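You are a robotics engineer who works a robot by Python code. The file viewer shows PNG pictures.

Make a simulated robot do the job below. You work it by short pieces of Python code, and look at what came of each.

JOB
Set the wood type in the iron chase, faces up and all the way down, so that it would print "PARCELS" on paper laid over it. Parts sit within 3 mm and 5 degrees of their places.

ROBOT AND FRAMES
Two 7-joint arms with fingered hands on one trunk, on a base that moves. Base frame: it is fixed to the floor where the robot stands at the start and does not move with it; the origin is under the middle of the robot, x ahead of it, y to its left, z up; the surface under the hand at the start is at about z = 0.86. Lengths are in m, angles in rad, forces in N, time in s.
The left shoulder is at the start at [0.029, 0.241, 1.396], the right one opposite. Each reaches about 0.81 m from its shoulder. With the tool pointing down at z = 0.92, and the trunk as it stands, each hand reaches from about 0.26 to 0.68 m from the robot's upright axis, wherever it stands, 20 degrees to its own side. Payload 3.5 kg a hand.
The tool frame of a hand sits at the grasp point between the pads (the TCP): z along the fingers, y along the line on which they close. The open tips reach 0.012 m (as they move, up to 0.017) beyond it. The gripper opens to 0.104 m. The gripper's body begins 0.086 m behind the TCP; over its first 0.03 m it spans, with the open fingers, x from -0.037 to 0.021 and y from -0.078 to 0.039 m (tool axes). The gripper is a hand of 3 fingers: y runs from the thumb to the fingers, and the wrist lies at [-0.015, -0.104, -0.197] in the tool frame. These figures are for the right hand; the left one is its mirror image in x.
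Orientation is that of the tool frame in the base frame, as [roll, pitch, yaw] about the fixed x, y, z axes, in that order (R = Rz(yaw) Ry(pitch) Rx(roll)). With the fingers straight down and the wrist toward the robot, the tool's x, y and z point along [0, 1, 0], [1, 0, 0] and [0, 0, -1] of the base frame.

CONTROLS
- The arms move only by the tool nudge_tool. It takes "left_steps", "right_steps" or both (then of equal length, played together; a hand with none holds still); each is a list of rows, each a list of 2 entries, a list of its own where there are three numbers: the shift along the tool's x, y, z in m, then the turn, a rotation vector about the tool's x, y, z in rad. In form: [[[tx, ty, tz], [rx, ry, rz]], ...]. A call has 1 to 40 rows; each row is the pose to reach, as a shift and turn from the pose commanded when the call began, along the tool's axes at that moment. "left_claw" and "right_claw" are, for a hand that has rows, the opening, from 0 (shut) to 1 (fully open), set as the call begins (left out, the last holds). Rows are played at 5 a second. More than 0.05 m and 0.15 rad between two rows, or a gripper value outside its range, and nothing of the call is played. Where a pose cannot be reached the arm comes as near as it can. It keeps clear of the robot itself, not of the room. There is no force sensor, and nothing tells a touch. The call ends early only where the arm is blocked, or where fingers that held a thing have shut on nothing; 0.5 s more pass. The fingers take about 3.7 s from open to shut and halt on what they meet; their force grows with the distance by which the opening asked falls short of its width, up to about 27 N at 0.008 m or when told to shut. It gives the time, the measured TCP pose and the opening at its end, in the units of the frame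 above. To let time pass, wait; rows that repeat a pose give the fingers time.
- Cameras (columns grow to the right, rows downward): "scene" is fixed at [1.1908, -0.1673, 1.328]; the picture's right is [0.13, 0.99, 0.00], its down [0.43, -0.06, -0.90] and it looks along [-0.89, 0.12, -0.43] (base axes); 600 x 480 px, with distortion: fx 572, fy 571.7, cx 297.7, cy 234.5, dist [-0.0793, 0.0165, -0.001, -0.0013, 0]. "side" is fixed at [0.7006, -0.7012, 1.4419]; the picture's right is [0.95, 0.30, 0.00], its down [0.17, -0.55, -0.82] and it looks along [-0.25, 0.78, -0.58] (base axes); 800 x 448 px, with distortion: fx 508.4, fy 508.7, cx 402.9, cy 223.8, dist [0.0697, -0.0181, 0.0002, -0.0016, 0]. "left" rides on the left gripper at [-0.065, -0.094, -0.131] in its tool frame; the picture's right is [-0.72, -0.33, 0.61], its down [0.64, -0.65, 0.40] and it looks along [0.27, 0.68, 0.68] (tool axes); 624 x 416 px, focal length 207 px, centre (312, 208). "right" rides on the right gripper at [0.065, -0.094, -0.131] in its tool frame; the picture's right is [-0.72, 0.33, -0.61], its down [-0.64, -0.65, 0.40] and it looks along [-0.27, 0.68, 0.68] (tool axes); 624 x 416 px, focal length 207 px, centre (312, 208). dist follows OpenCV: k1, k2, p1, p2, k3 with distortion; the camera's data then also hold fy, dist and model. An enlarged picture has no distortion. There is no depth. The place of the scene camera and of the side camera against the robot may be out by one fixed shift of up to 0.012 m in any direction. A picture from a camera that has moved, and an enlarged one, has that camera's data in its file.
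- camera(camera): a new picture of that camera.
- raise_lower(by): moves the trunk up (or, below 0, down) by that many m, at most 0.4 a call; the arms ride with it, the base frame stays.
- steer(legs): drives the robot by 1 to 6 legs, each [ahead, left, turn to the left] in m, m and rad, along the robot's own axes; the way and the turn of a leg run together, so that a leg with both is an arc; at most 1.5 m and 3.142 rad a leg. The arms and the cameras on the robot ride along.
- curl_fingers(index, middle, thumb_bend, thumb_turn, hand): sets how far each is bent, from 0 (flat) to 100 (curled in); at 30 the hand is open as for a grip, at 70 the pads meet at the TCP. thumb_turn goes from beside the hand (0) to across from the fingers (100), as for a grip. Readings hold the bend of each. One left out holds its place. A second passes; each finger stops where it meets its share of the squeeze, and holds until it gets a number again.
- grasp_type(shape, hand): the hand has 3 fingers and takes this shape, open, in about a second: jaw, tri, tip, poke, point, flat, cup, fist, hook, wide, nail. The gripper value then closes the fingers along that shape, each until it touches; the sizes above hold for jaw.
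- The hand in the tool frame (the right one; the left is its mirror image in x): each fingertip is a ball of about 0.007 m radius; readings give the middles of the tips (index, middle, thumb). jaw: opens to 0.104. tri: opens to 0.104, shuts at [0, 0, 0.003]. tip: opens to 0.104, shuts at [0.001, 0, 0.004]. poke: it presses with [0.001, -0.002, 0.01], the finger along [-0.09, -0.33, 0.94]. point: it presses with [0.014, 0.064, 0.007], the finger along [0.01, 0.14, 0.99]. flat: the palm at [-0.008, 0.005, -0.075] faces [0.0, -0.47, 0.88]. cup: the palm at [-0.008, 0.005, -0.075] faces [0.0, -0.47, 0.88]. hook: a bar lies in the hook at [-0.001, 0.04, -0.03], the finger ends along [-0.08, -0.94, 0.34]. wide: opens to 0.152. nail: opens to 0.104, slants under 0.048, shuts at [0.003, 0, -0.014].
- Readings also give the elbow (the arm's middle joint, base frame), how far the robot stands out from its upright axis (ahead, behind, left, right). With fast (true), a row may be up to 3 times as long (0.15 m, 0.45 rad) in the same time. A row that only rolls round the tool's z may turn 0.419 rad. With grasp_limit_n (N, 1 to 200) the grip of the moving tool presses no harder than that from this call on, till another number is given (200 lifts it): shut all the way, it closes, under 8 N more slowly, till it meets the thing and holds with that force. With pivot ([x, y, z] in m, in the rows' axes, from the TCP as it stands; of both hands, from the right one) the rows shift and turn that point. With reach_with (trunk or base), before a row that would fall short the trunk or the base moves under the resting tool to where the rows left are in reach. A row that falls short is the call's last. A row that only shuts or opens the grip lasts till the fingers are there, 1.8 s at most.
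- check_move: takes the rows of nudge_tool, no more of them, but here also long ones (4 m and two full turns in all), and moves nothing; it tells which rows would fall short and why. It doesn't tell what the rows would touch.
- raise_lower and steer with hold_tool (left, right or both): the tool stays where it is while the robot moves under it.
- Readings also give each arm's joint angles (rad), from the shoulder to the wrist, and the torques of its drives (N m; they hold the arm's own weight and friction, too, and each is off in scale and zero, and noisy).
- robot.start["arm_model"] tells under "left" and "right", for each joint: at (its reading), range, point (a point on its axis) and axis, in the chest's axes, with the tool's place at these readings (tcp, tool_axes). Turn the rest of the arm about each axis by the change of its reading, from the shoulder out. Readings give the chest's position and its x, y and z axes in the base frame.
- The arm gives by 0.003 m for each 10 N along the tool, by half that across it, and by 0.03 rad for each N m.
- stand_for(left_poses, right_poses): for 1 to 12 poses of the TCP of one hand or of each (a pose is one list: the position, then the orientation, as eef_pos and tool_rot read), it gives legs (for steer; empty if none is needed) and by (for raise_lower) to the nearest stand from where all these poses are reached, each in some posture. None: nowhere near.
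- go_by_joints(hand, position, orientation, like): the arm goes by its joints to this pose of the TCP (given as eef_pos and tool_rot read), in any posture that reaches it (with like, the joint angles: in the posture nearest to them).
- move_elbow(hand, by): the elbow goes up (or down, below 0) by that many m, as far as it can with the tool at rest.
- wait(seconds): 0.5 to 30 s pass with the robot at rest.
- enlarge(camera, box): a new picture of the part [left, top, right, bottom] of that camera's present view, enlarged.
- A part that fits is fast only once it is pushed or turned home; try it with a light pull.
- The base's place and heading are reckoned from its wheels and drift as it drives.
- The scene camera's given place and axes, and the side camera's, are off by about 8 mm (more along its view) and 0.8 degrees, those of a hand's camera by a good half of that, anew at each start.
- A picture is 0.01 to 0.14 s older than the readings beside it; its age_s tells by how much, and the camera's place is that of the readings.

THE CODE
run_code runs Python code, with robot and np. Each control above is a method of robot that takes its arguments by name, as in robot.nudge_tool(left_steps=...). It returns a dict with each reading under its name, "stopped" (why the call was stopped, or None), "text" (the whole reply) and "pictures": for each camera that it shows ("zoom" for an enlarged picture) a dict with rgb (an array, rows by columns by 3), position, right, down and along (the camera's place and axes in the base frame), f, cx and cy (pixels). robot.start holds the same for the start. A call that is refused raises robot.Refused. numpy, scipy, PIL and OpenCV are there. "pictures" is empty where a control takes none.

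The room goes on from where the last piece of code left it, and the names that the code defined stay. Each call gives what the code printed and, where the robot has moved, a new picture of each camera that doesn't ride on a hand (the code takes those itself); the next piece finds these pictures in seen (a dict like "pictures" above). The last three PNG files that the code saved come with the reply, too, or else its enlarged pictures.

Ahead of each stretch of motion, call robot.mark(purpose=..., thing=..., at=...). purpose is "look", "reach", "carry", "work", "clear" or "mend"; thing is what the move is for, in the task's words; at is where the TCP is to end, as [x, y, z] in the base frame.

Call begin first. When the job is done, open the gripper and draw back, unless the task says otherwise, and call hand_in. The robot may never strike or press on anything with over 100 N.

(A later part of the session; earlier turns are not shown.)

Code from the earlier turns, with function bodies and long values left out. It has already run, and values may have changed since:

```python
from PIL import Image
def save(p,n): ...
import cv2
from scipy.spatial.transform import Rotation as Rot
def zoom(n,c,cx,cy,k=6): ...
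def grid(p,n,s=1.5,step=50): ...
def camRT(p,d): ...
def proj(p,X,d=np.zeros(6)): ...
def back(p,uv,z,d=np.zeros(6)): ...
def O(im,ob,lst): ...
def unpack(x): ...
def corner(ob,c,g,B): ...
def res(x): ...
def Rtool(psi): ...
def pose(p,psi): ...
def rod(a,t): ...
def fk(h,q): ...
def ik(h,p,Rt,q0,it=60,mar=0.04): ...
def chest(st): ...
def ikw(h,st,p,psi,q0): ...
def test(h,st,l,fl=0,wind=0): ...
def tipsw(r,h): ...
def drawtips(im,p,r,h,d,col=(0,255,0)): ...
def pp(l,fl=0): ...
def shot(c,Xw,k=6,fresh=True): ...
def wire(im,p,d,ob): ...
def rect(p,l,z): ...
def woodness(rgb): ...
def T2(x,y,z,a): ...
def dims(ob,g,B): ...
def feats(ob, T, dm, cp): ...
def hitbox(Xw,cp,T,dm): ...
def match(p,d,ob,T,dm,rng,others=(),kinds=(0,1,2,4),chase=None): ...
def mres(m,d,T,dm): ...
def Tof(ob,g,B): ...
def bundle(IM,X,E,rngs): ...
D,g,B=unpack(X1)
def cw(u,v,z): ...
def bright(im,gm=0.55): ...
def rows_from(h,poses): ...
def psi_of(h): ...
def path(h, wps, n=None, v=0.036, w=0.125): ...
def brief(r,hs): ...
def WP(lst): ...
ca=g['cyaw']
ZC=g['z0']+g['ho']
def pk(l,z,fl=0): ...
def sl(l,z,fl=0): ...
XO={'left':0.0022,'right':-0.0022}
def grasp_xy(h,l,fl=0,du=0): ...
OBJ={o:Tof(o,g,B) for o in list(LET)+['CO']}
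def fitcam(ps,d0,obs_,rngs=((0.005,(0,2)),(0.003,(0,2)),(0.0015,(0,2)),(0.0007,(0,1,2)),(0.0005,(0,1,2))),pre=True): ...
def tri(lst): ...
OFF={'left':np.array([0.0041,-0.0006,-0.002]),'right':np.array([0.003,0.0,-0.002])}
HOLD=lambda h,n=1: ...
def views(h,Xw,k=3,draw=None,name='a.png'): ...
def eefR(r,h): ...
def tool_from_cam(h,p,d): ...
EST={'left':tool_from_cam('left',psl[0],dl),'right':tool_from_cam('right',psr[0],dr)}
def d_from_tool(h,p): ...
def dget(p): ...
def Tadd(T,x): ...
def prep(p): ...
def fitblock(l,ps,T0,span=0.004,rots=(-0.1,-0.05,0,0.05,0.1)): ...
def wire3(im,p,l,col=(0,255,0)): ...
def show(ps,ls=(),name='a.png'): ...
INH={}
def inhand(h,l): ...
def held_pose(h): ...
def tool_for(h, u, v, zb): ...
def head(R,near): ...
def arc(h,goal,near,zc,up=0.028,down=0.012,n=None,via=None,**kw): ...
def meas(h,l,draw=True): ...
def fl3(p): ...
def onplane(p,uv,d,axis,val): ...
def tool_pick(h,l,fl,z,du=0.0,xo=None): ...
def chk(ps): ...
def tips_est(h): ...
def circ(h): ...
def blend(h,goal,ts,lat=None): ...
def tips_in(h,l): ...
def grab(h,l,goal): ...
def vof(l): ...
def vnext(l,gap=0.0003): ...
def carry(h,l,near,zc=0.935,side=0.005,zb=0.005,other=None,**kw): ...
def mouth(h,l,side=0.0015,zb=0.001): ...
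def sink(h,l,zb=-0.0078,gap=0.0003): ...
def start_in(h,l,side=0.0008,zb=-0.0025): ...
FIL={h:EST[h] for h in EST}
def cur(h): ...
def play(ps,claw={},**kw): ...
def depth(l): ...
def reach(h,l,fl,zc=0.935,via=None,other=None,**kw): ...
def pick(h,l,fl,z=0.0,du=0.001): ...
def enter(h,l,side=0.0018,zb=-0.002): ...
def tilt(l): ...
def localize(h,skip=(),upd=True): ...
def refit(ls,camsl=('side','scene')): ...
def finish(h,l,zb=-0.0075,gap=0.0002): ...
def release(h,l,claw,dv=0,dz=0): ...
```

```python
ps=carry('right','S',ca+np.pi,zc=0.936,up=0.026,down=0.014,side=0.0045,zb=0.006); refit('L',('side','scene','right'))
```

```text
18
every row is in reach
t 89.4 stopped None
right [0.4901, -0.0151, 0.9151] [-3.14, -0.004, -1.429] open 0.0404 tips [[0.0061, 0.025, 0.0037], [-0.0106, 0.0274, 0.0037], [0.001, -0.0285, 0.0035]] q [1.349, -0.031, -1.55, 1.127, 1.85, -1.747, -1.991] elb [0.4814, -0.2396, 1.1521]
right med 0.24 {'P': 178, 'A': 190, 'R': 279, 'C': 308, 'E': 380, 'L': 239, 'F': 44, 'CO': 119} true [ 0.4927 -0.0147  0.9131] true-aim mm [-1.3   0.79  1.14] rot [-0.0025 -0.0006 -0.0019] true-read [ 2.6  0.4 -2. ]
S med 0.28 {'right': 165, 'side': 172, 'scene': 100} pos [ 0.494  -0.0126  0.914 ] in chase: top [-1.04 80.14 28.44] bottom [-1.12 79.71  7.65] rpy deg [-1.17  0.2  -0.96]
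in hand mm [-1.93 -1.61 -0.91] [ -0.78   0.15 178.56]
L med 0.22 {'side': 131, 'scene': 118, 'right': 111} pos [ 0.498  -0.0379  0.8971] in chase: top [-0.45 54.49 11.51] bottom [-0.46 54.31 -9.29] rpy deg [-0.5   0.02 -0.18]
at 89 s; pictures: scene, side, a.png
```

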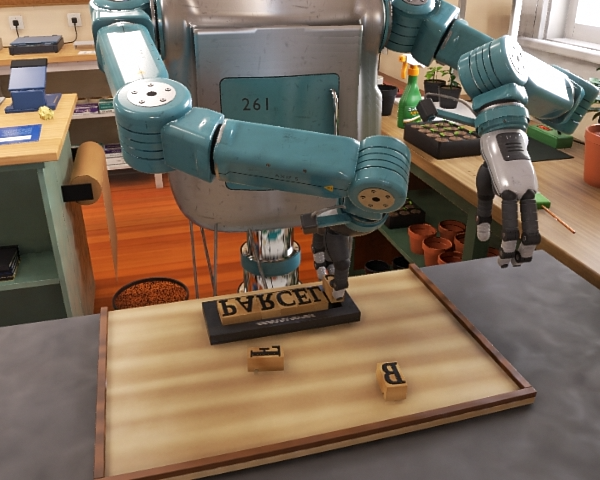

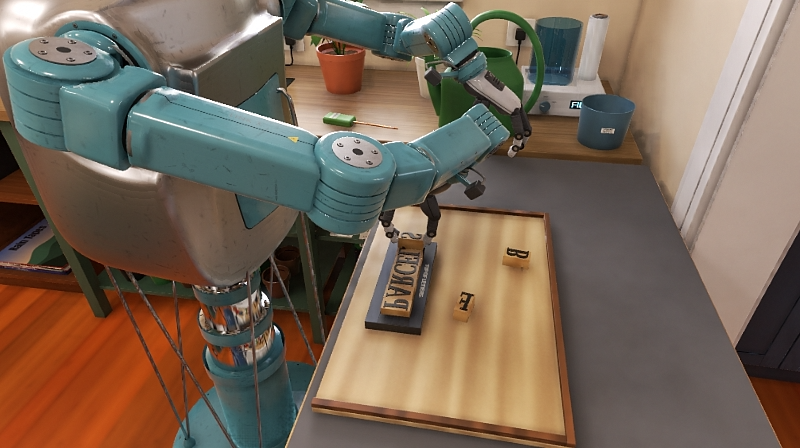

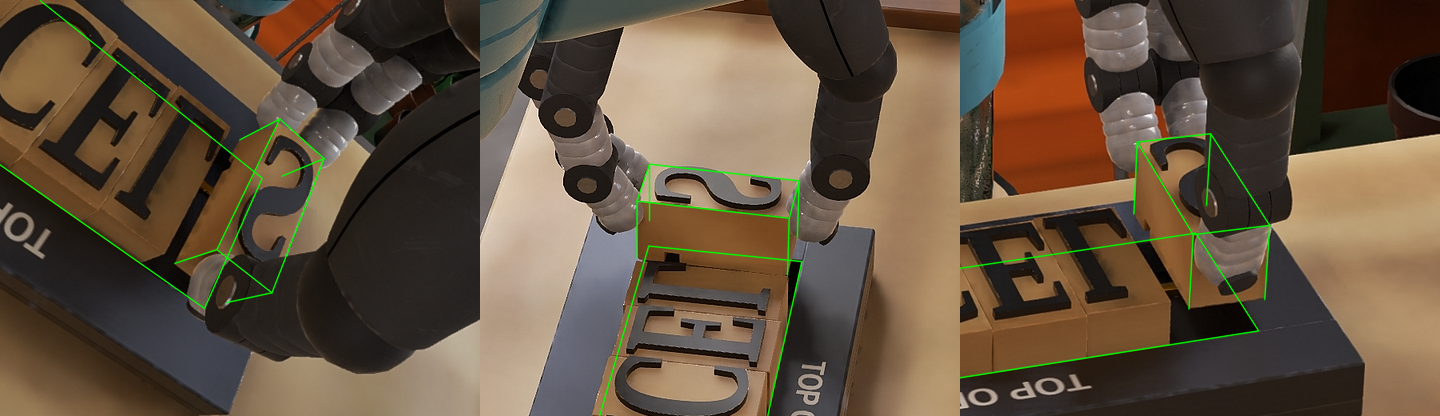

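```python
print(vnext('S'))
ps=mouth('right','S',side=0.0011,zb=0.0015)
```

```text
0.07468169476697983
t 90.3 stopped None
right [0.492, -0.0183, 0.9096] [-3.132, 0.021, -1.41] open 0.0395 tips [[0.0061, 0.025, 0.0037], [-0.0106, 0.0274, 0.0037], [0.0001, -0.0302, 0.0034]] q [1.337, -0.009, -1.548, 1.145, 1.834, -1.733, -2.03] elb [0.4822, -0.2441, 1.1454]
right med 0.23 {'P': 176, 'A': 200, 'R': 307, 'C': 310, 'E': 377, 'L': 269, 'F': 50, 'CO': 112} true [ 0.4949 -0.0188  0.9062] true-aim mm [ 0.58  0.08 -0.7 ] rot [ 0.0071 -0.0025  0.0021] true-read [ 2.9 -0.5 -3.4]
S med 0.26 {'right': 162, 'side': 175, 'scene': 99} pos [ 0.4962 -0.0163  0.9072] in chase: top [ 0.59 76.21 21.68] bottom [ 0.72 76.57  0.88] rpy deg [ 0.99 -0.39  1.62]
in hand mm [-2.35 -1.63 -0.96] [  -0.17   -0.01 -179.94]
at 90 s; pictures: scene, side, a.png
```

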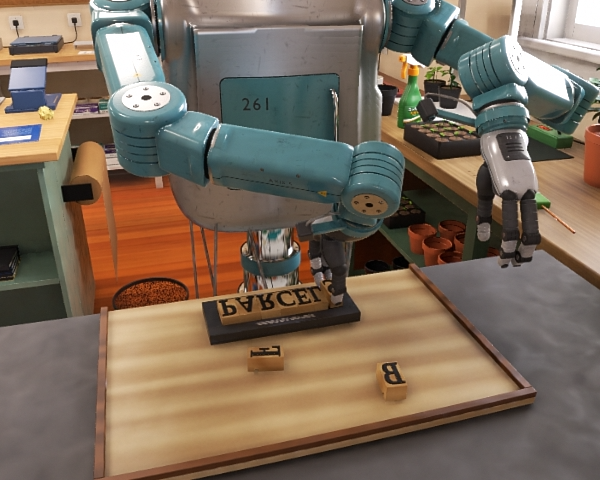

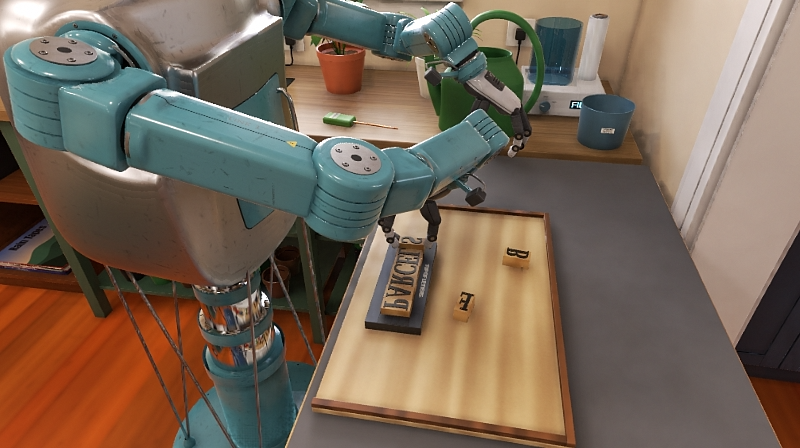

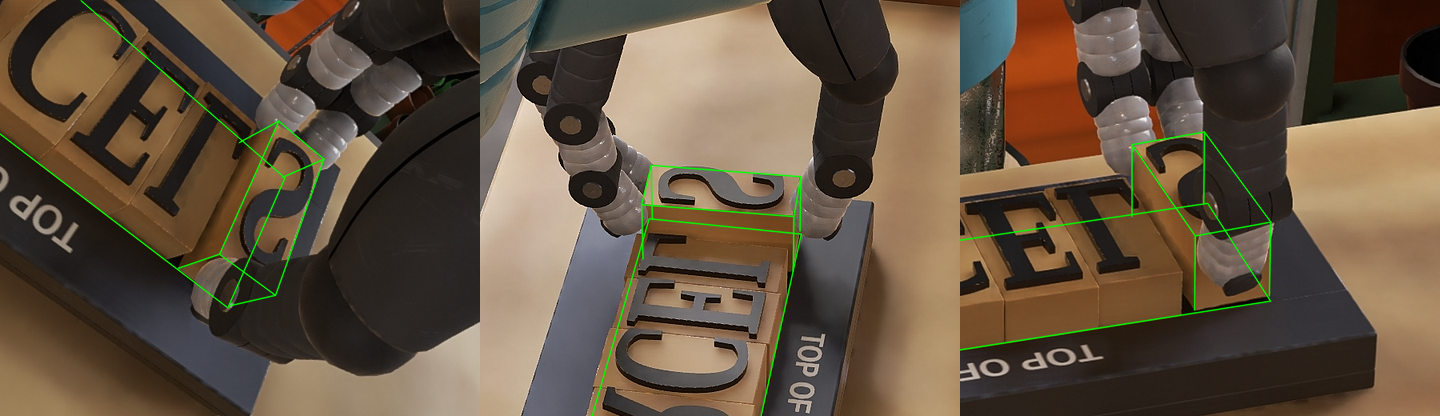

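```python
Rold=Rtool(0).inv()*Rot.from_euler('xyz',[-0.35,0.05,179.7],degrees=True); INH['right']=(Rold,np.array([-0.00225,-0.00162,-0.00095]))
ps=start_in('right','S',side=0.0007,zb=-0.0025)
```

```text
t 91.1 stopped None
right [0.4914, -0.0207, 0.9051] [-3.137, 0.003, -1.425] open 0.0395 tips [[0.0061, 0.025, 0.0037], [-0.0106, 0.0274, 0.0037], [0.0001, -0.0302, 0.0034]] q [1.332, -0.014, -1.552, 1.131, 1.834, -1.735, -2.016] elb [0.481, -0.2463, 1.1461]
right med 0.24 {'P': 184, 'A': 205, 'R': 317, 'C': 308, 'E': 382, 'L': 194, 'F': 49, 'CO': 124} true [ 0.4947 -0.0201  0.9031] true-aim mm [ 0.36 -0.44  0.24] rot [-0.0023 -0.0006  0.0046] true-read [ 3.3  0.6 -2. ]
S med 0.42 {'right': 163, 'side': 173, 'scene': 97} pos [ 0.496  -0.0175  0.9043] in chase: top [ 0.27 74.98 18.7 ] bottom [ 0.29 74.95 -2.1 ] rpy deg [-0.09 -0.08  0.77]
in hand mm [-2.33 -1.6  -1.11] [  -0.3    -0.01 -179.79]
at 91 s; pictures: scene, side, a.png
```

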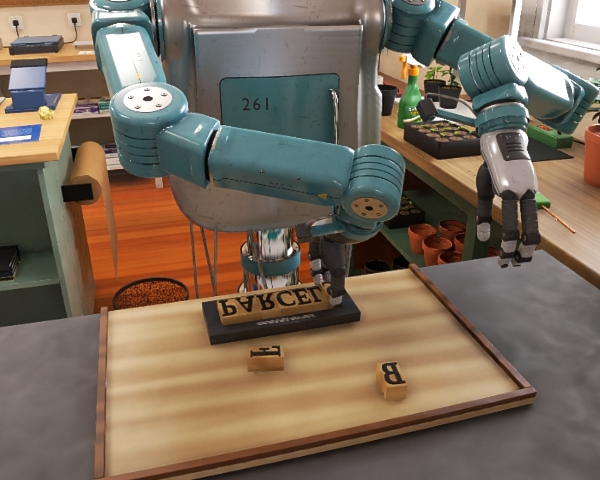

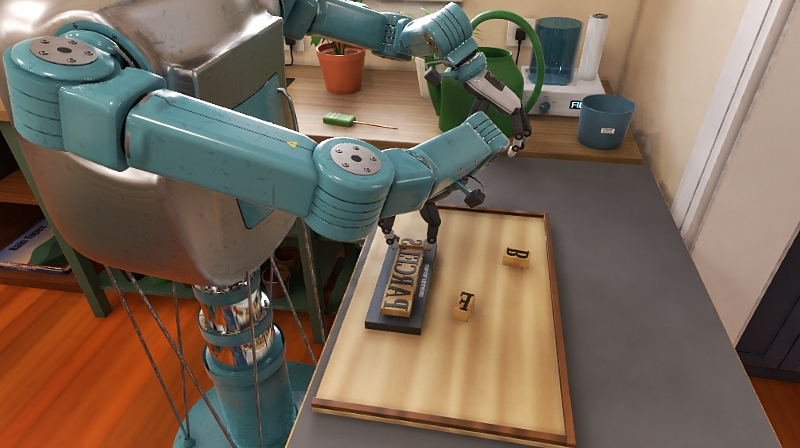

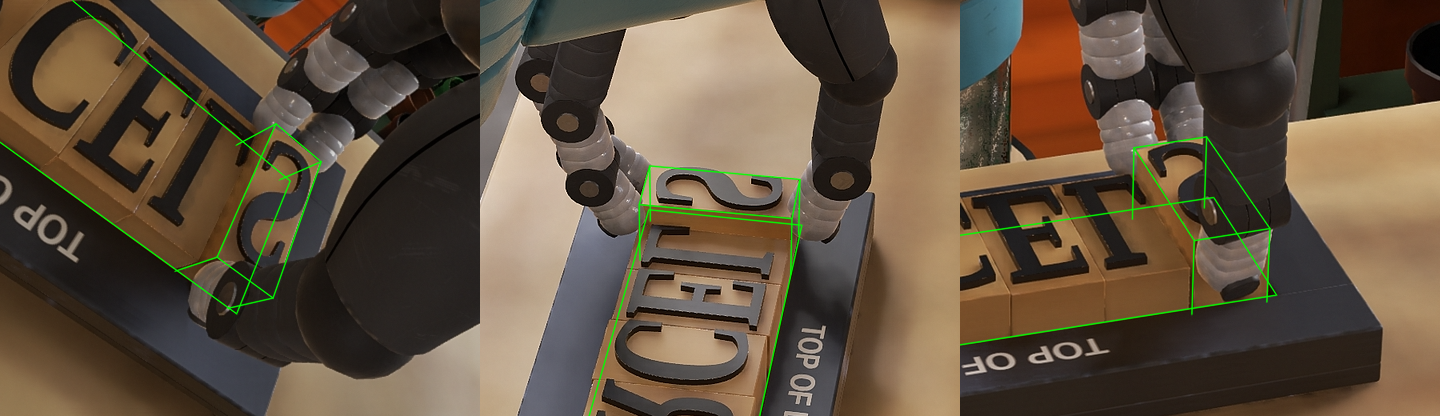

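```python
play({'right':blend('right',tool_for('right',-0.0003,0.0763,-0.0072),[0.3,0.75,1],[0.9,1,1])}); ps=meas('right','S',False); refit('EL',('side','scene','right'))
```

```text
t 92.1 stopped None
right [0.4915, -0.02, 0.9005] [-3.141, 0.005, -1.443] open 0.0395 tips [[0.0061, 0.025, 0.0037], [-0.0106, 0.0274, 0.0037], [-0.0014, -0.0289, 0.0033]] q [1.337, -0.016, -1.578, 1.124, 1.854, -1.709, -2.016] elb [0.4828, -0.2438, 1.1418]
right med 0.24 {'P': 179, 'A': 195, 'R': 298, 'C': 314, 'E': 382, 'L': 229, 'F': 38, 'CO': 96} true [ 0.4939 -0.0191  0.8974] true-aim mm [-0.06 -0.25 -0.58] rot [-0.0011  0.0024 -0.0011] true-read [ 2.4  0.9 -3.1]
S med 0.24 {'right': 156, 'side': 144, 'scene': 92} pos [ 0.4952 -0.0164  0.8981] in chase: top [-0.39 76.23 12.58] bottom [-0.4  76.33 -8.22] rpy deg [ 0.29  0.02 -0.08]
in hand mm [-2.49 -1.6  -0.68] [   0.03   -0.13 -179.81]
E med 0.24 {'side': 151, 'scene': 175, 'right': 195} pos [ 0.5018 -0.0599  0.897 ] in chase: top [ 0.39 32.19 11.49] bottom [ 0.35 32.3  -9.31] rpy deg [0.31 0.09 0.26]
L med 0.23 {'side': 133, 'scene': 127, 'right': 154} pos [ 0.499  -0.0378  0.8971] in chase: top [ 0.53 54.49 11.52] bottom [ 0.48 54.43 -9.28] rpy deg [-0.16  0.12 -0.17]
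at 92 s; pictures: scene, side, a.png
```

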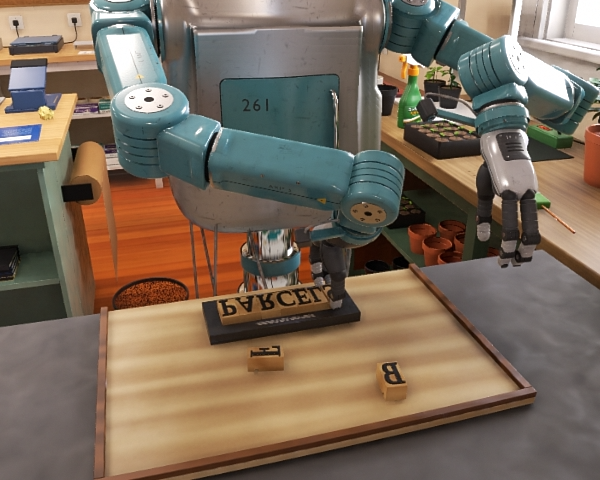

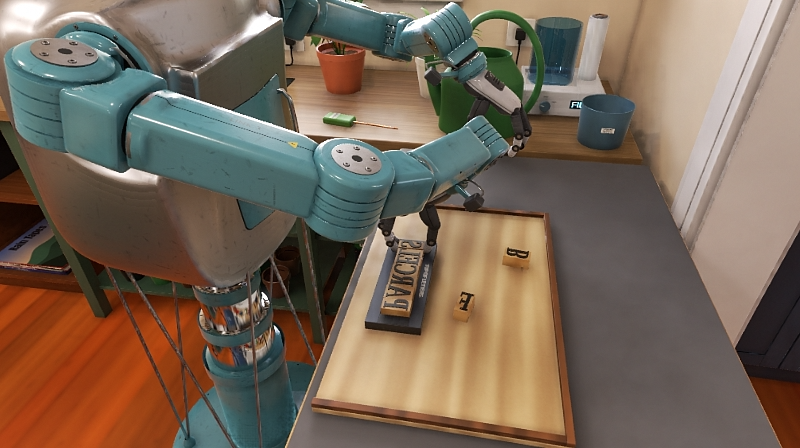

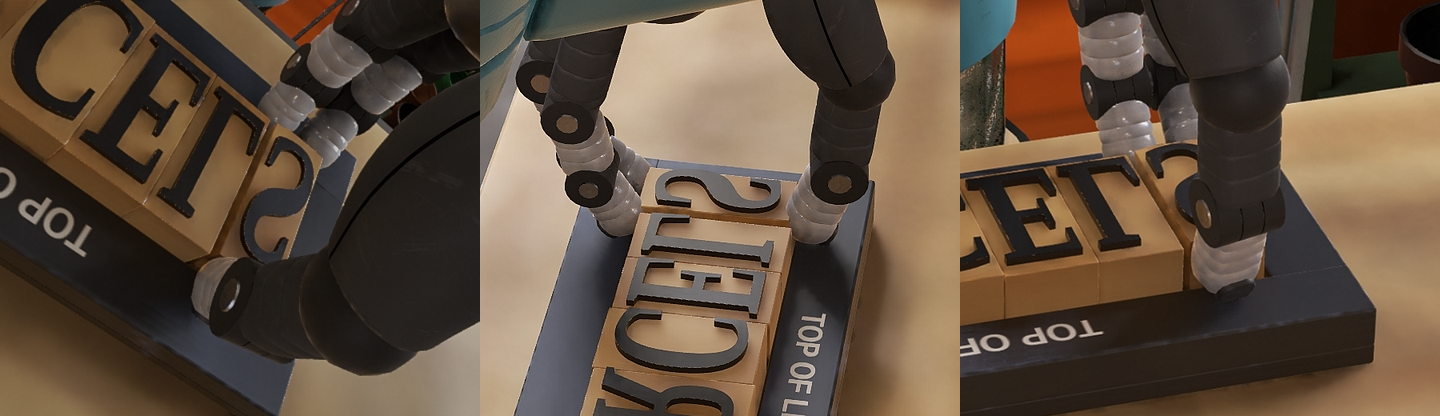

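```python
ps=release('right','S',0.6,dv=-0.0012); show(ps,name='b.png')
if depth('S')<-0.009:
    p0=EST['right'][0]; a0=psi_of('right')
    P={'right':path('right',[[p0[0],p0[1],p0[2]+0.03,a0],[p0[0]+0.012,p0[1]-0.04,0.965,a0-0.15],[0.56,-0.33,1.04,a0-1.2]])}
    if chk(P):
        robot.mark(purpose='clear',thing='wood type S',at=[0.556,-0.33,1.042])
        play(P,{'right':1.0})
```

```text
t 93.0 stopped None
right [0.4902, -0.0201, 0.8999] [-3.141, 0.005, -1.445] open 0.0496 tips [[0.0055, 0.032, 0.0037], [-0.0114, 0.0329, 0.0033], [-0.001, -0.0342, 0.003]] q [1.337, -0.012, -1.576, 1.129, 1.854, -1.709, -2.012] elb [0.4825, -0.2463, 1.1456]
right med 0.24 {'P': 179, 'A': 201, 'R': 313, 'C': 312, 'E': 374, 'L': 303, 'F': 45, 'CO': 106} true [ 0.4938 -0.02    0.8978] true-aim mm [-0.33  0.12  0.  ] rot [-0.0006  0.0008 -0.001 ] true-read [ 3.6  0.1 -2.1]
S med 0.23 {'right': 174, 'side': 130, 'scene': 86} pos [ 0.4953 -0.0171  0.8972] in chase: top [-0.4  75.46 11.6 ] bottom [-0.44 75.42 -9.2 ] rpy deg [-0.12  0.11  0.11]
every row is in reach
t 96.3 stopped None
right [0.5568, -0.3292, 1.0414] [3.136, 0.004, -2.644] open 0.0975 tips [[0.0065, 0.0577, 0.0031], [-0.011, 0.06, 0.0038], [-0.0002, -0.0589, 0.0012]] q [1.463, 1.141, -1.312, 1.672, 2.136, -1.56, -1.435] elb [0.3746, -0.5498, 1.2191]
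at 96 s; pictures: scene, side, a.png, b.png
```

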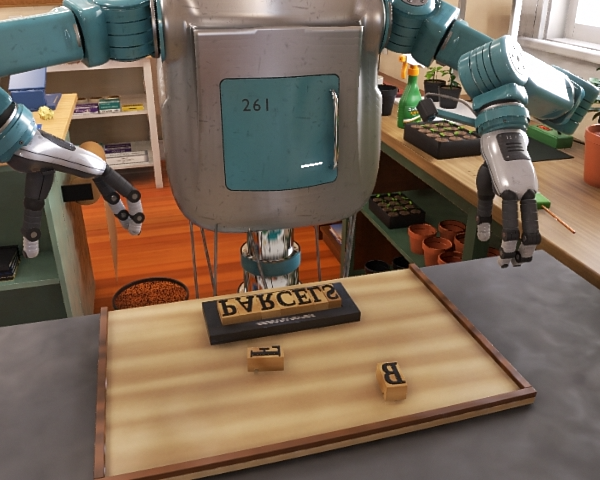

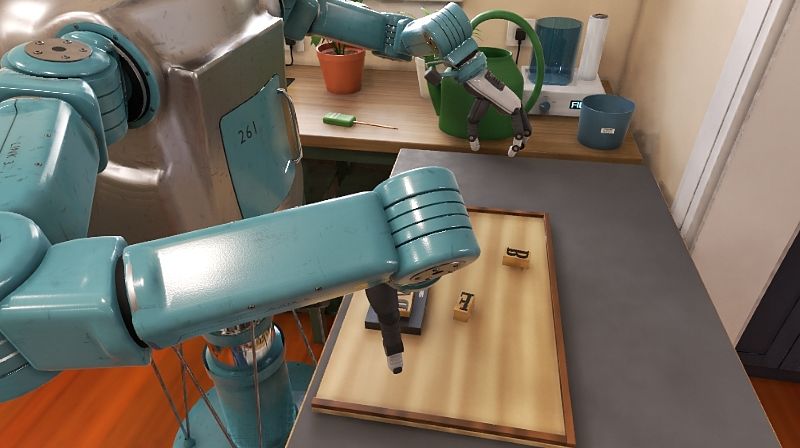

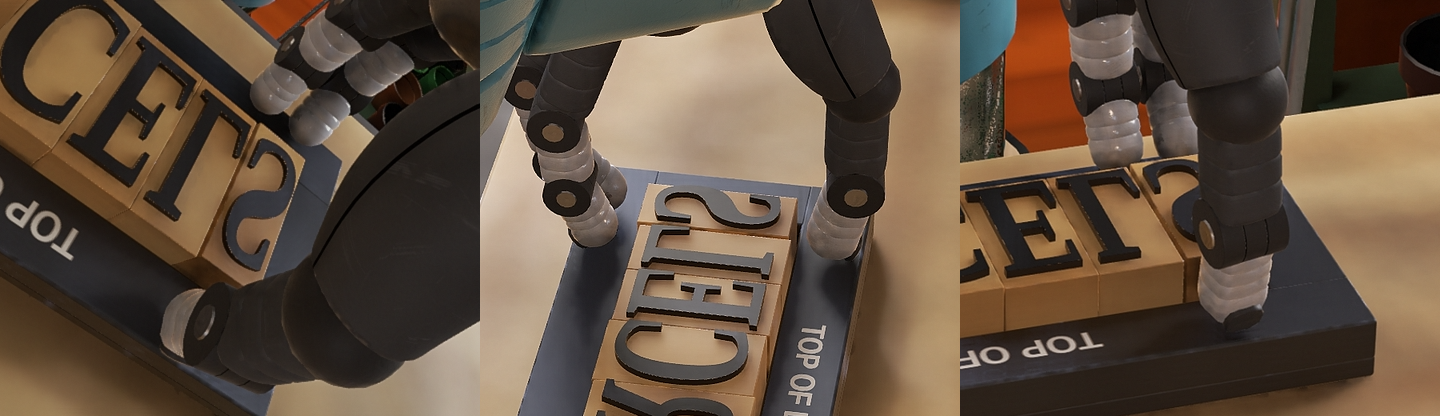

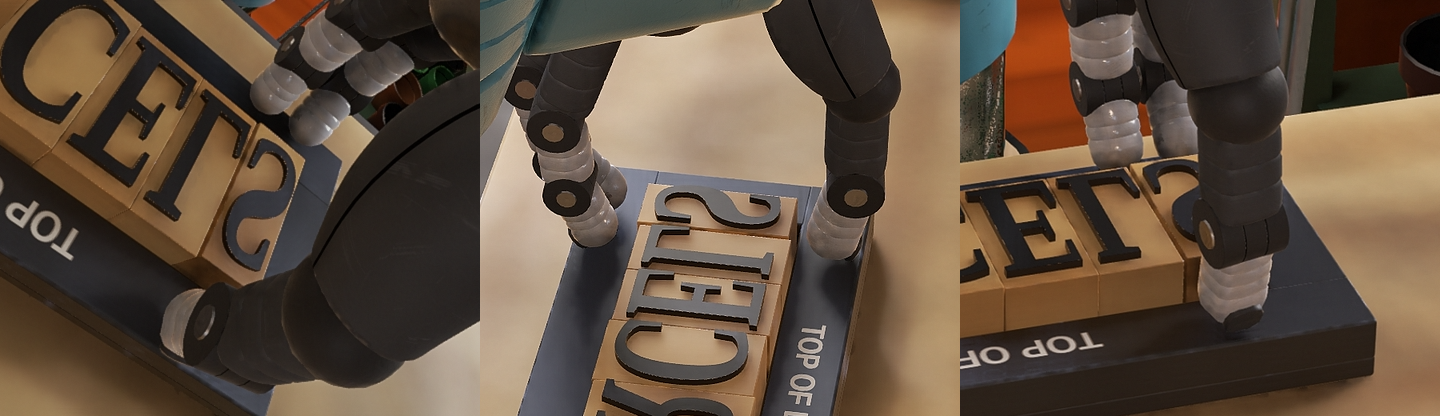

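```python
localize('right'); localize('left')
F0,B0=OBJ['F'][1].copy(),OBJ['B'][1].copy()
refit('PARCELS',('scene','right','left')); refit('FB',('scene','side'))
print('F,B moved mm',(OBJ['F'][1]-F0)*1000,(OBJ['B'][1]-B0)*1000)
p=shot('scene',cw(0,0,0.005),3.3); save(p,'a.png')
U,V=np.meshgrid(np.arange(0.05,-0.05,-0.00025),np.arange(0.115,-0.115,-0.00025),indexing='ij')
Xw=np.c_[U.ravel(),V.ravel(),np.full(U.size,0.0135)]@OBJ['CO'][0].T+OBJ['CO'][1]
uv=proj(p,Xw,D['scene']).astype(np.float32); top=cv2.remap(p['rgb'],uv[:,0].reshape(U.shape),uv[:,1].reshape(U.shape),cv2.INTER_CUBIC)
Image.fromarray(np.vstack([top,top[:,::-1]])).save('b.png')
```

```text
right med 0.17 {'P': 233, 'A': 146, 'R': 56, 'C': 40, 'E': 43, 'L': 31, 'S': 28, 'F': 10, 'CO': 97} true [ 0.5596 -0.3311  1.0398] true-aim mm [-0.45 -1.06 -0.23] rot [ 0.0049 -0.0014  0.    ] true-read [ 2.8 -1.9 -1.6]
left med 0.05 {'B': 405, 'F': 88, 'CO': 14} true [0.6011 0.1705 1.0149] true-aim mm [-1.53 -0.1   1.22] rot [ 0.0044 -0.0022 -0.0019] true-read [ 5.5  0.4 -0.2]
P med 0.23 {'scene': 178, 'right': 185} pos [ 0.5159 -0.1659  0.8971] in chase: top [  0.24 -74.74  11.56] bottom [  0.24 -74.74  -9.24] rpy deg [-0.    0.   -0.05]
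A med 0.24 {'scene': 169, 'right': 136} pos [ 0.5116 -0.1391  0.8971] in chase: top [ -0.42 -47.59  11.58] bottom [ -0.47 -47.73  -9.22] rpy deg [-0.39  0.14 -0.07]
R med 0.25 {'scene': 182, 'right': 57} pos [ 0.5084 -0.1105  0.8971] in chase: top [  0.2  -18.82  11.52] bottom [  0.14 -18.83  -9.28] rpy deg [-0.05  0.15  0.25]
C med 0.22 {'scene': 162, 'right': 39} pos [ 0.5045 -0.0843  0.8972] in chase: top [-0.15  7.66 11.63] bottom [-0.19  7.6  -9.18] rpy deg [-0.17  0.12  0.42]
E med 0.21 {'scene': 186, 'right': 42} pos [ 0.5018 -0.06    0.8971] in chase: top [ 0.34 32.16 11.5 ] bottom [ 0.32 32.3  -9.3 ] rpy deg [0.4  0.07 0.29]
L med 0.2 {'scene': 141, 'right': 32} pos [ 0.4989 -0.0378  0.897 ] in chase: top [ 0.5  54.51 11.49] bottom [ 0.5  54.46 -9.31] rpy deg [-0.13  0.01 -0.25]
S med 0.21 {'scene': 173, 'right': 27} pos [ 0.4954 -0.0172  0.8972] in chase: top [-0.29 75.38 11.69] bottom [-0.33 75.33 -9.11] rpy deg [-0.14  0.11  0.12]
F med 0.22 {'scene': 191, 'side': 207} pos [ 0.6141 -0.1228  0.891 ] in chase: top [103.31 -45.05   5.46] bottom [103.29 -45.04 -15.34] rpy deg [ 0.07 -0.   77.98]
B med 0.21 {'scene': 242, 'side': 236} pos [0.6778 0.0222 0.8912] in chase: top [185.76  90.2    5.63] bottom [185.74  90.24 -15.18] rpy deg [ -0.12  -0.08 171.93]
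F,B moved mm [-0.0369  0.0597 -0.0683] [ 0.0305 -0.0873  0.0955]
at 103 s; pictures: a.png, b.png
```

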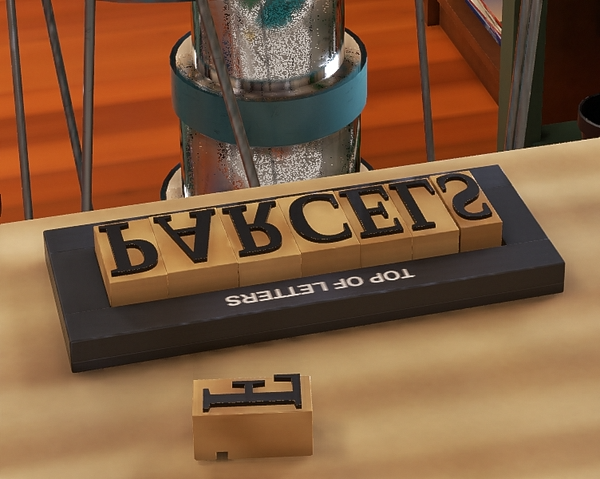

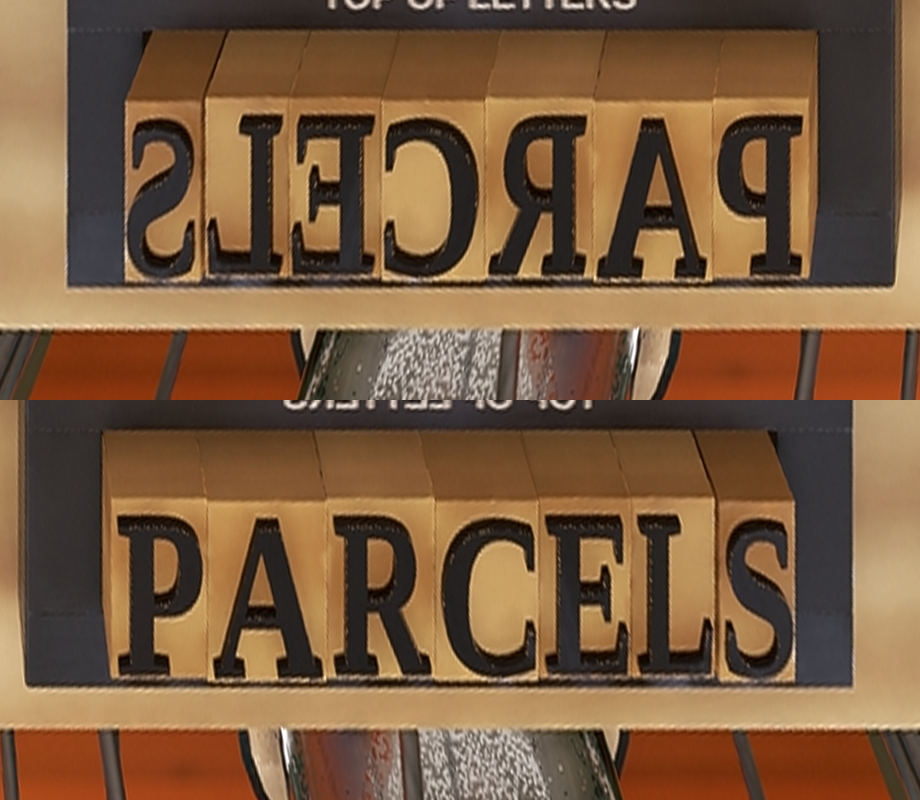

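Request:
hand_in()

```text
Handed in.
```

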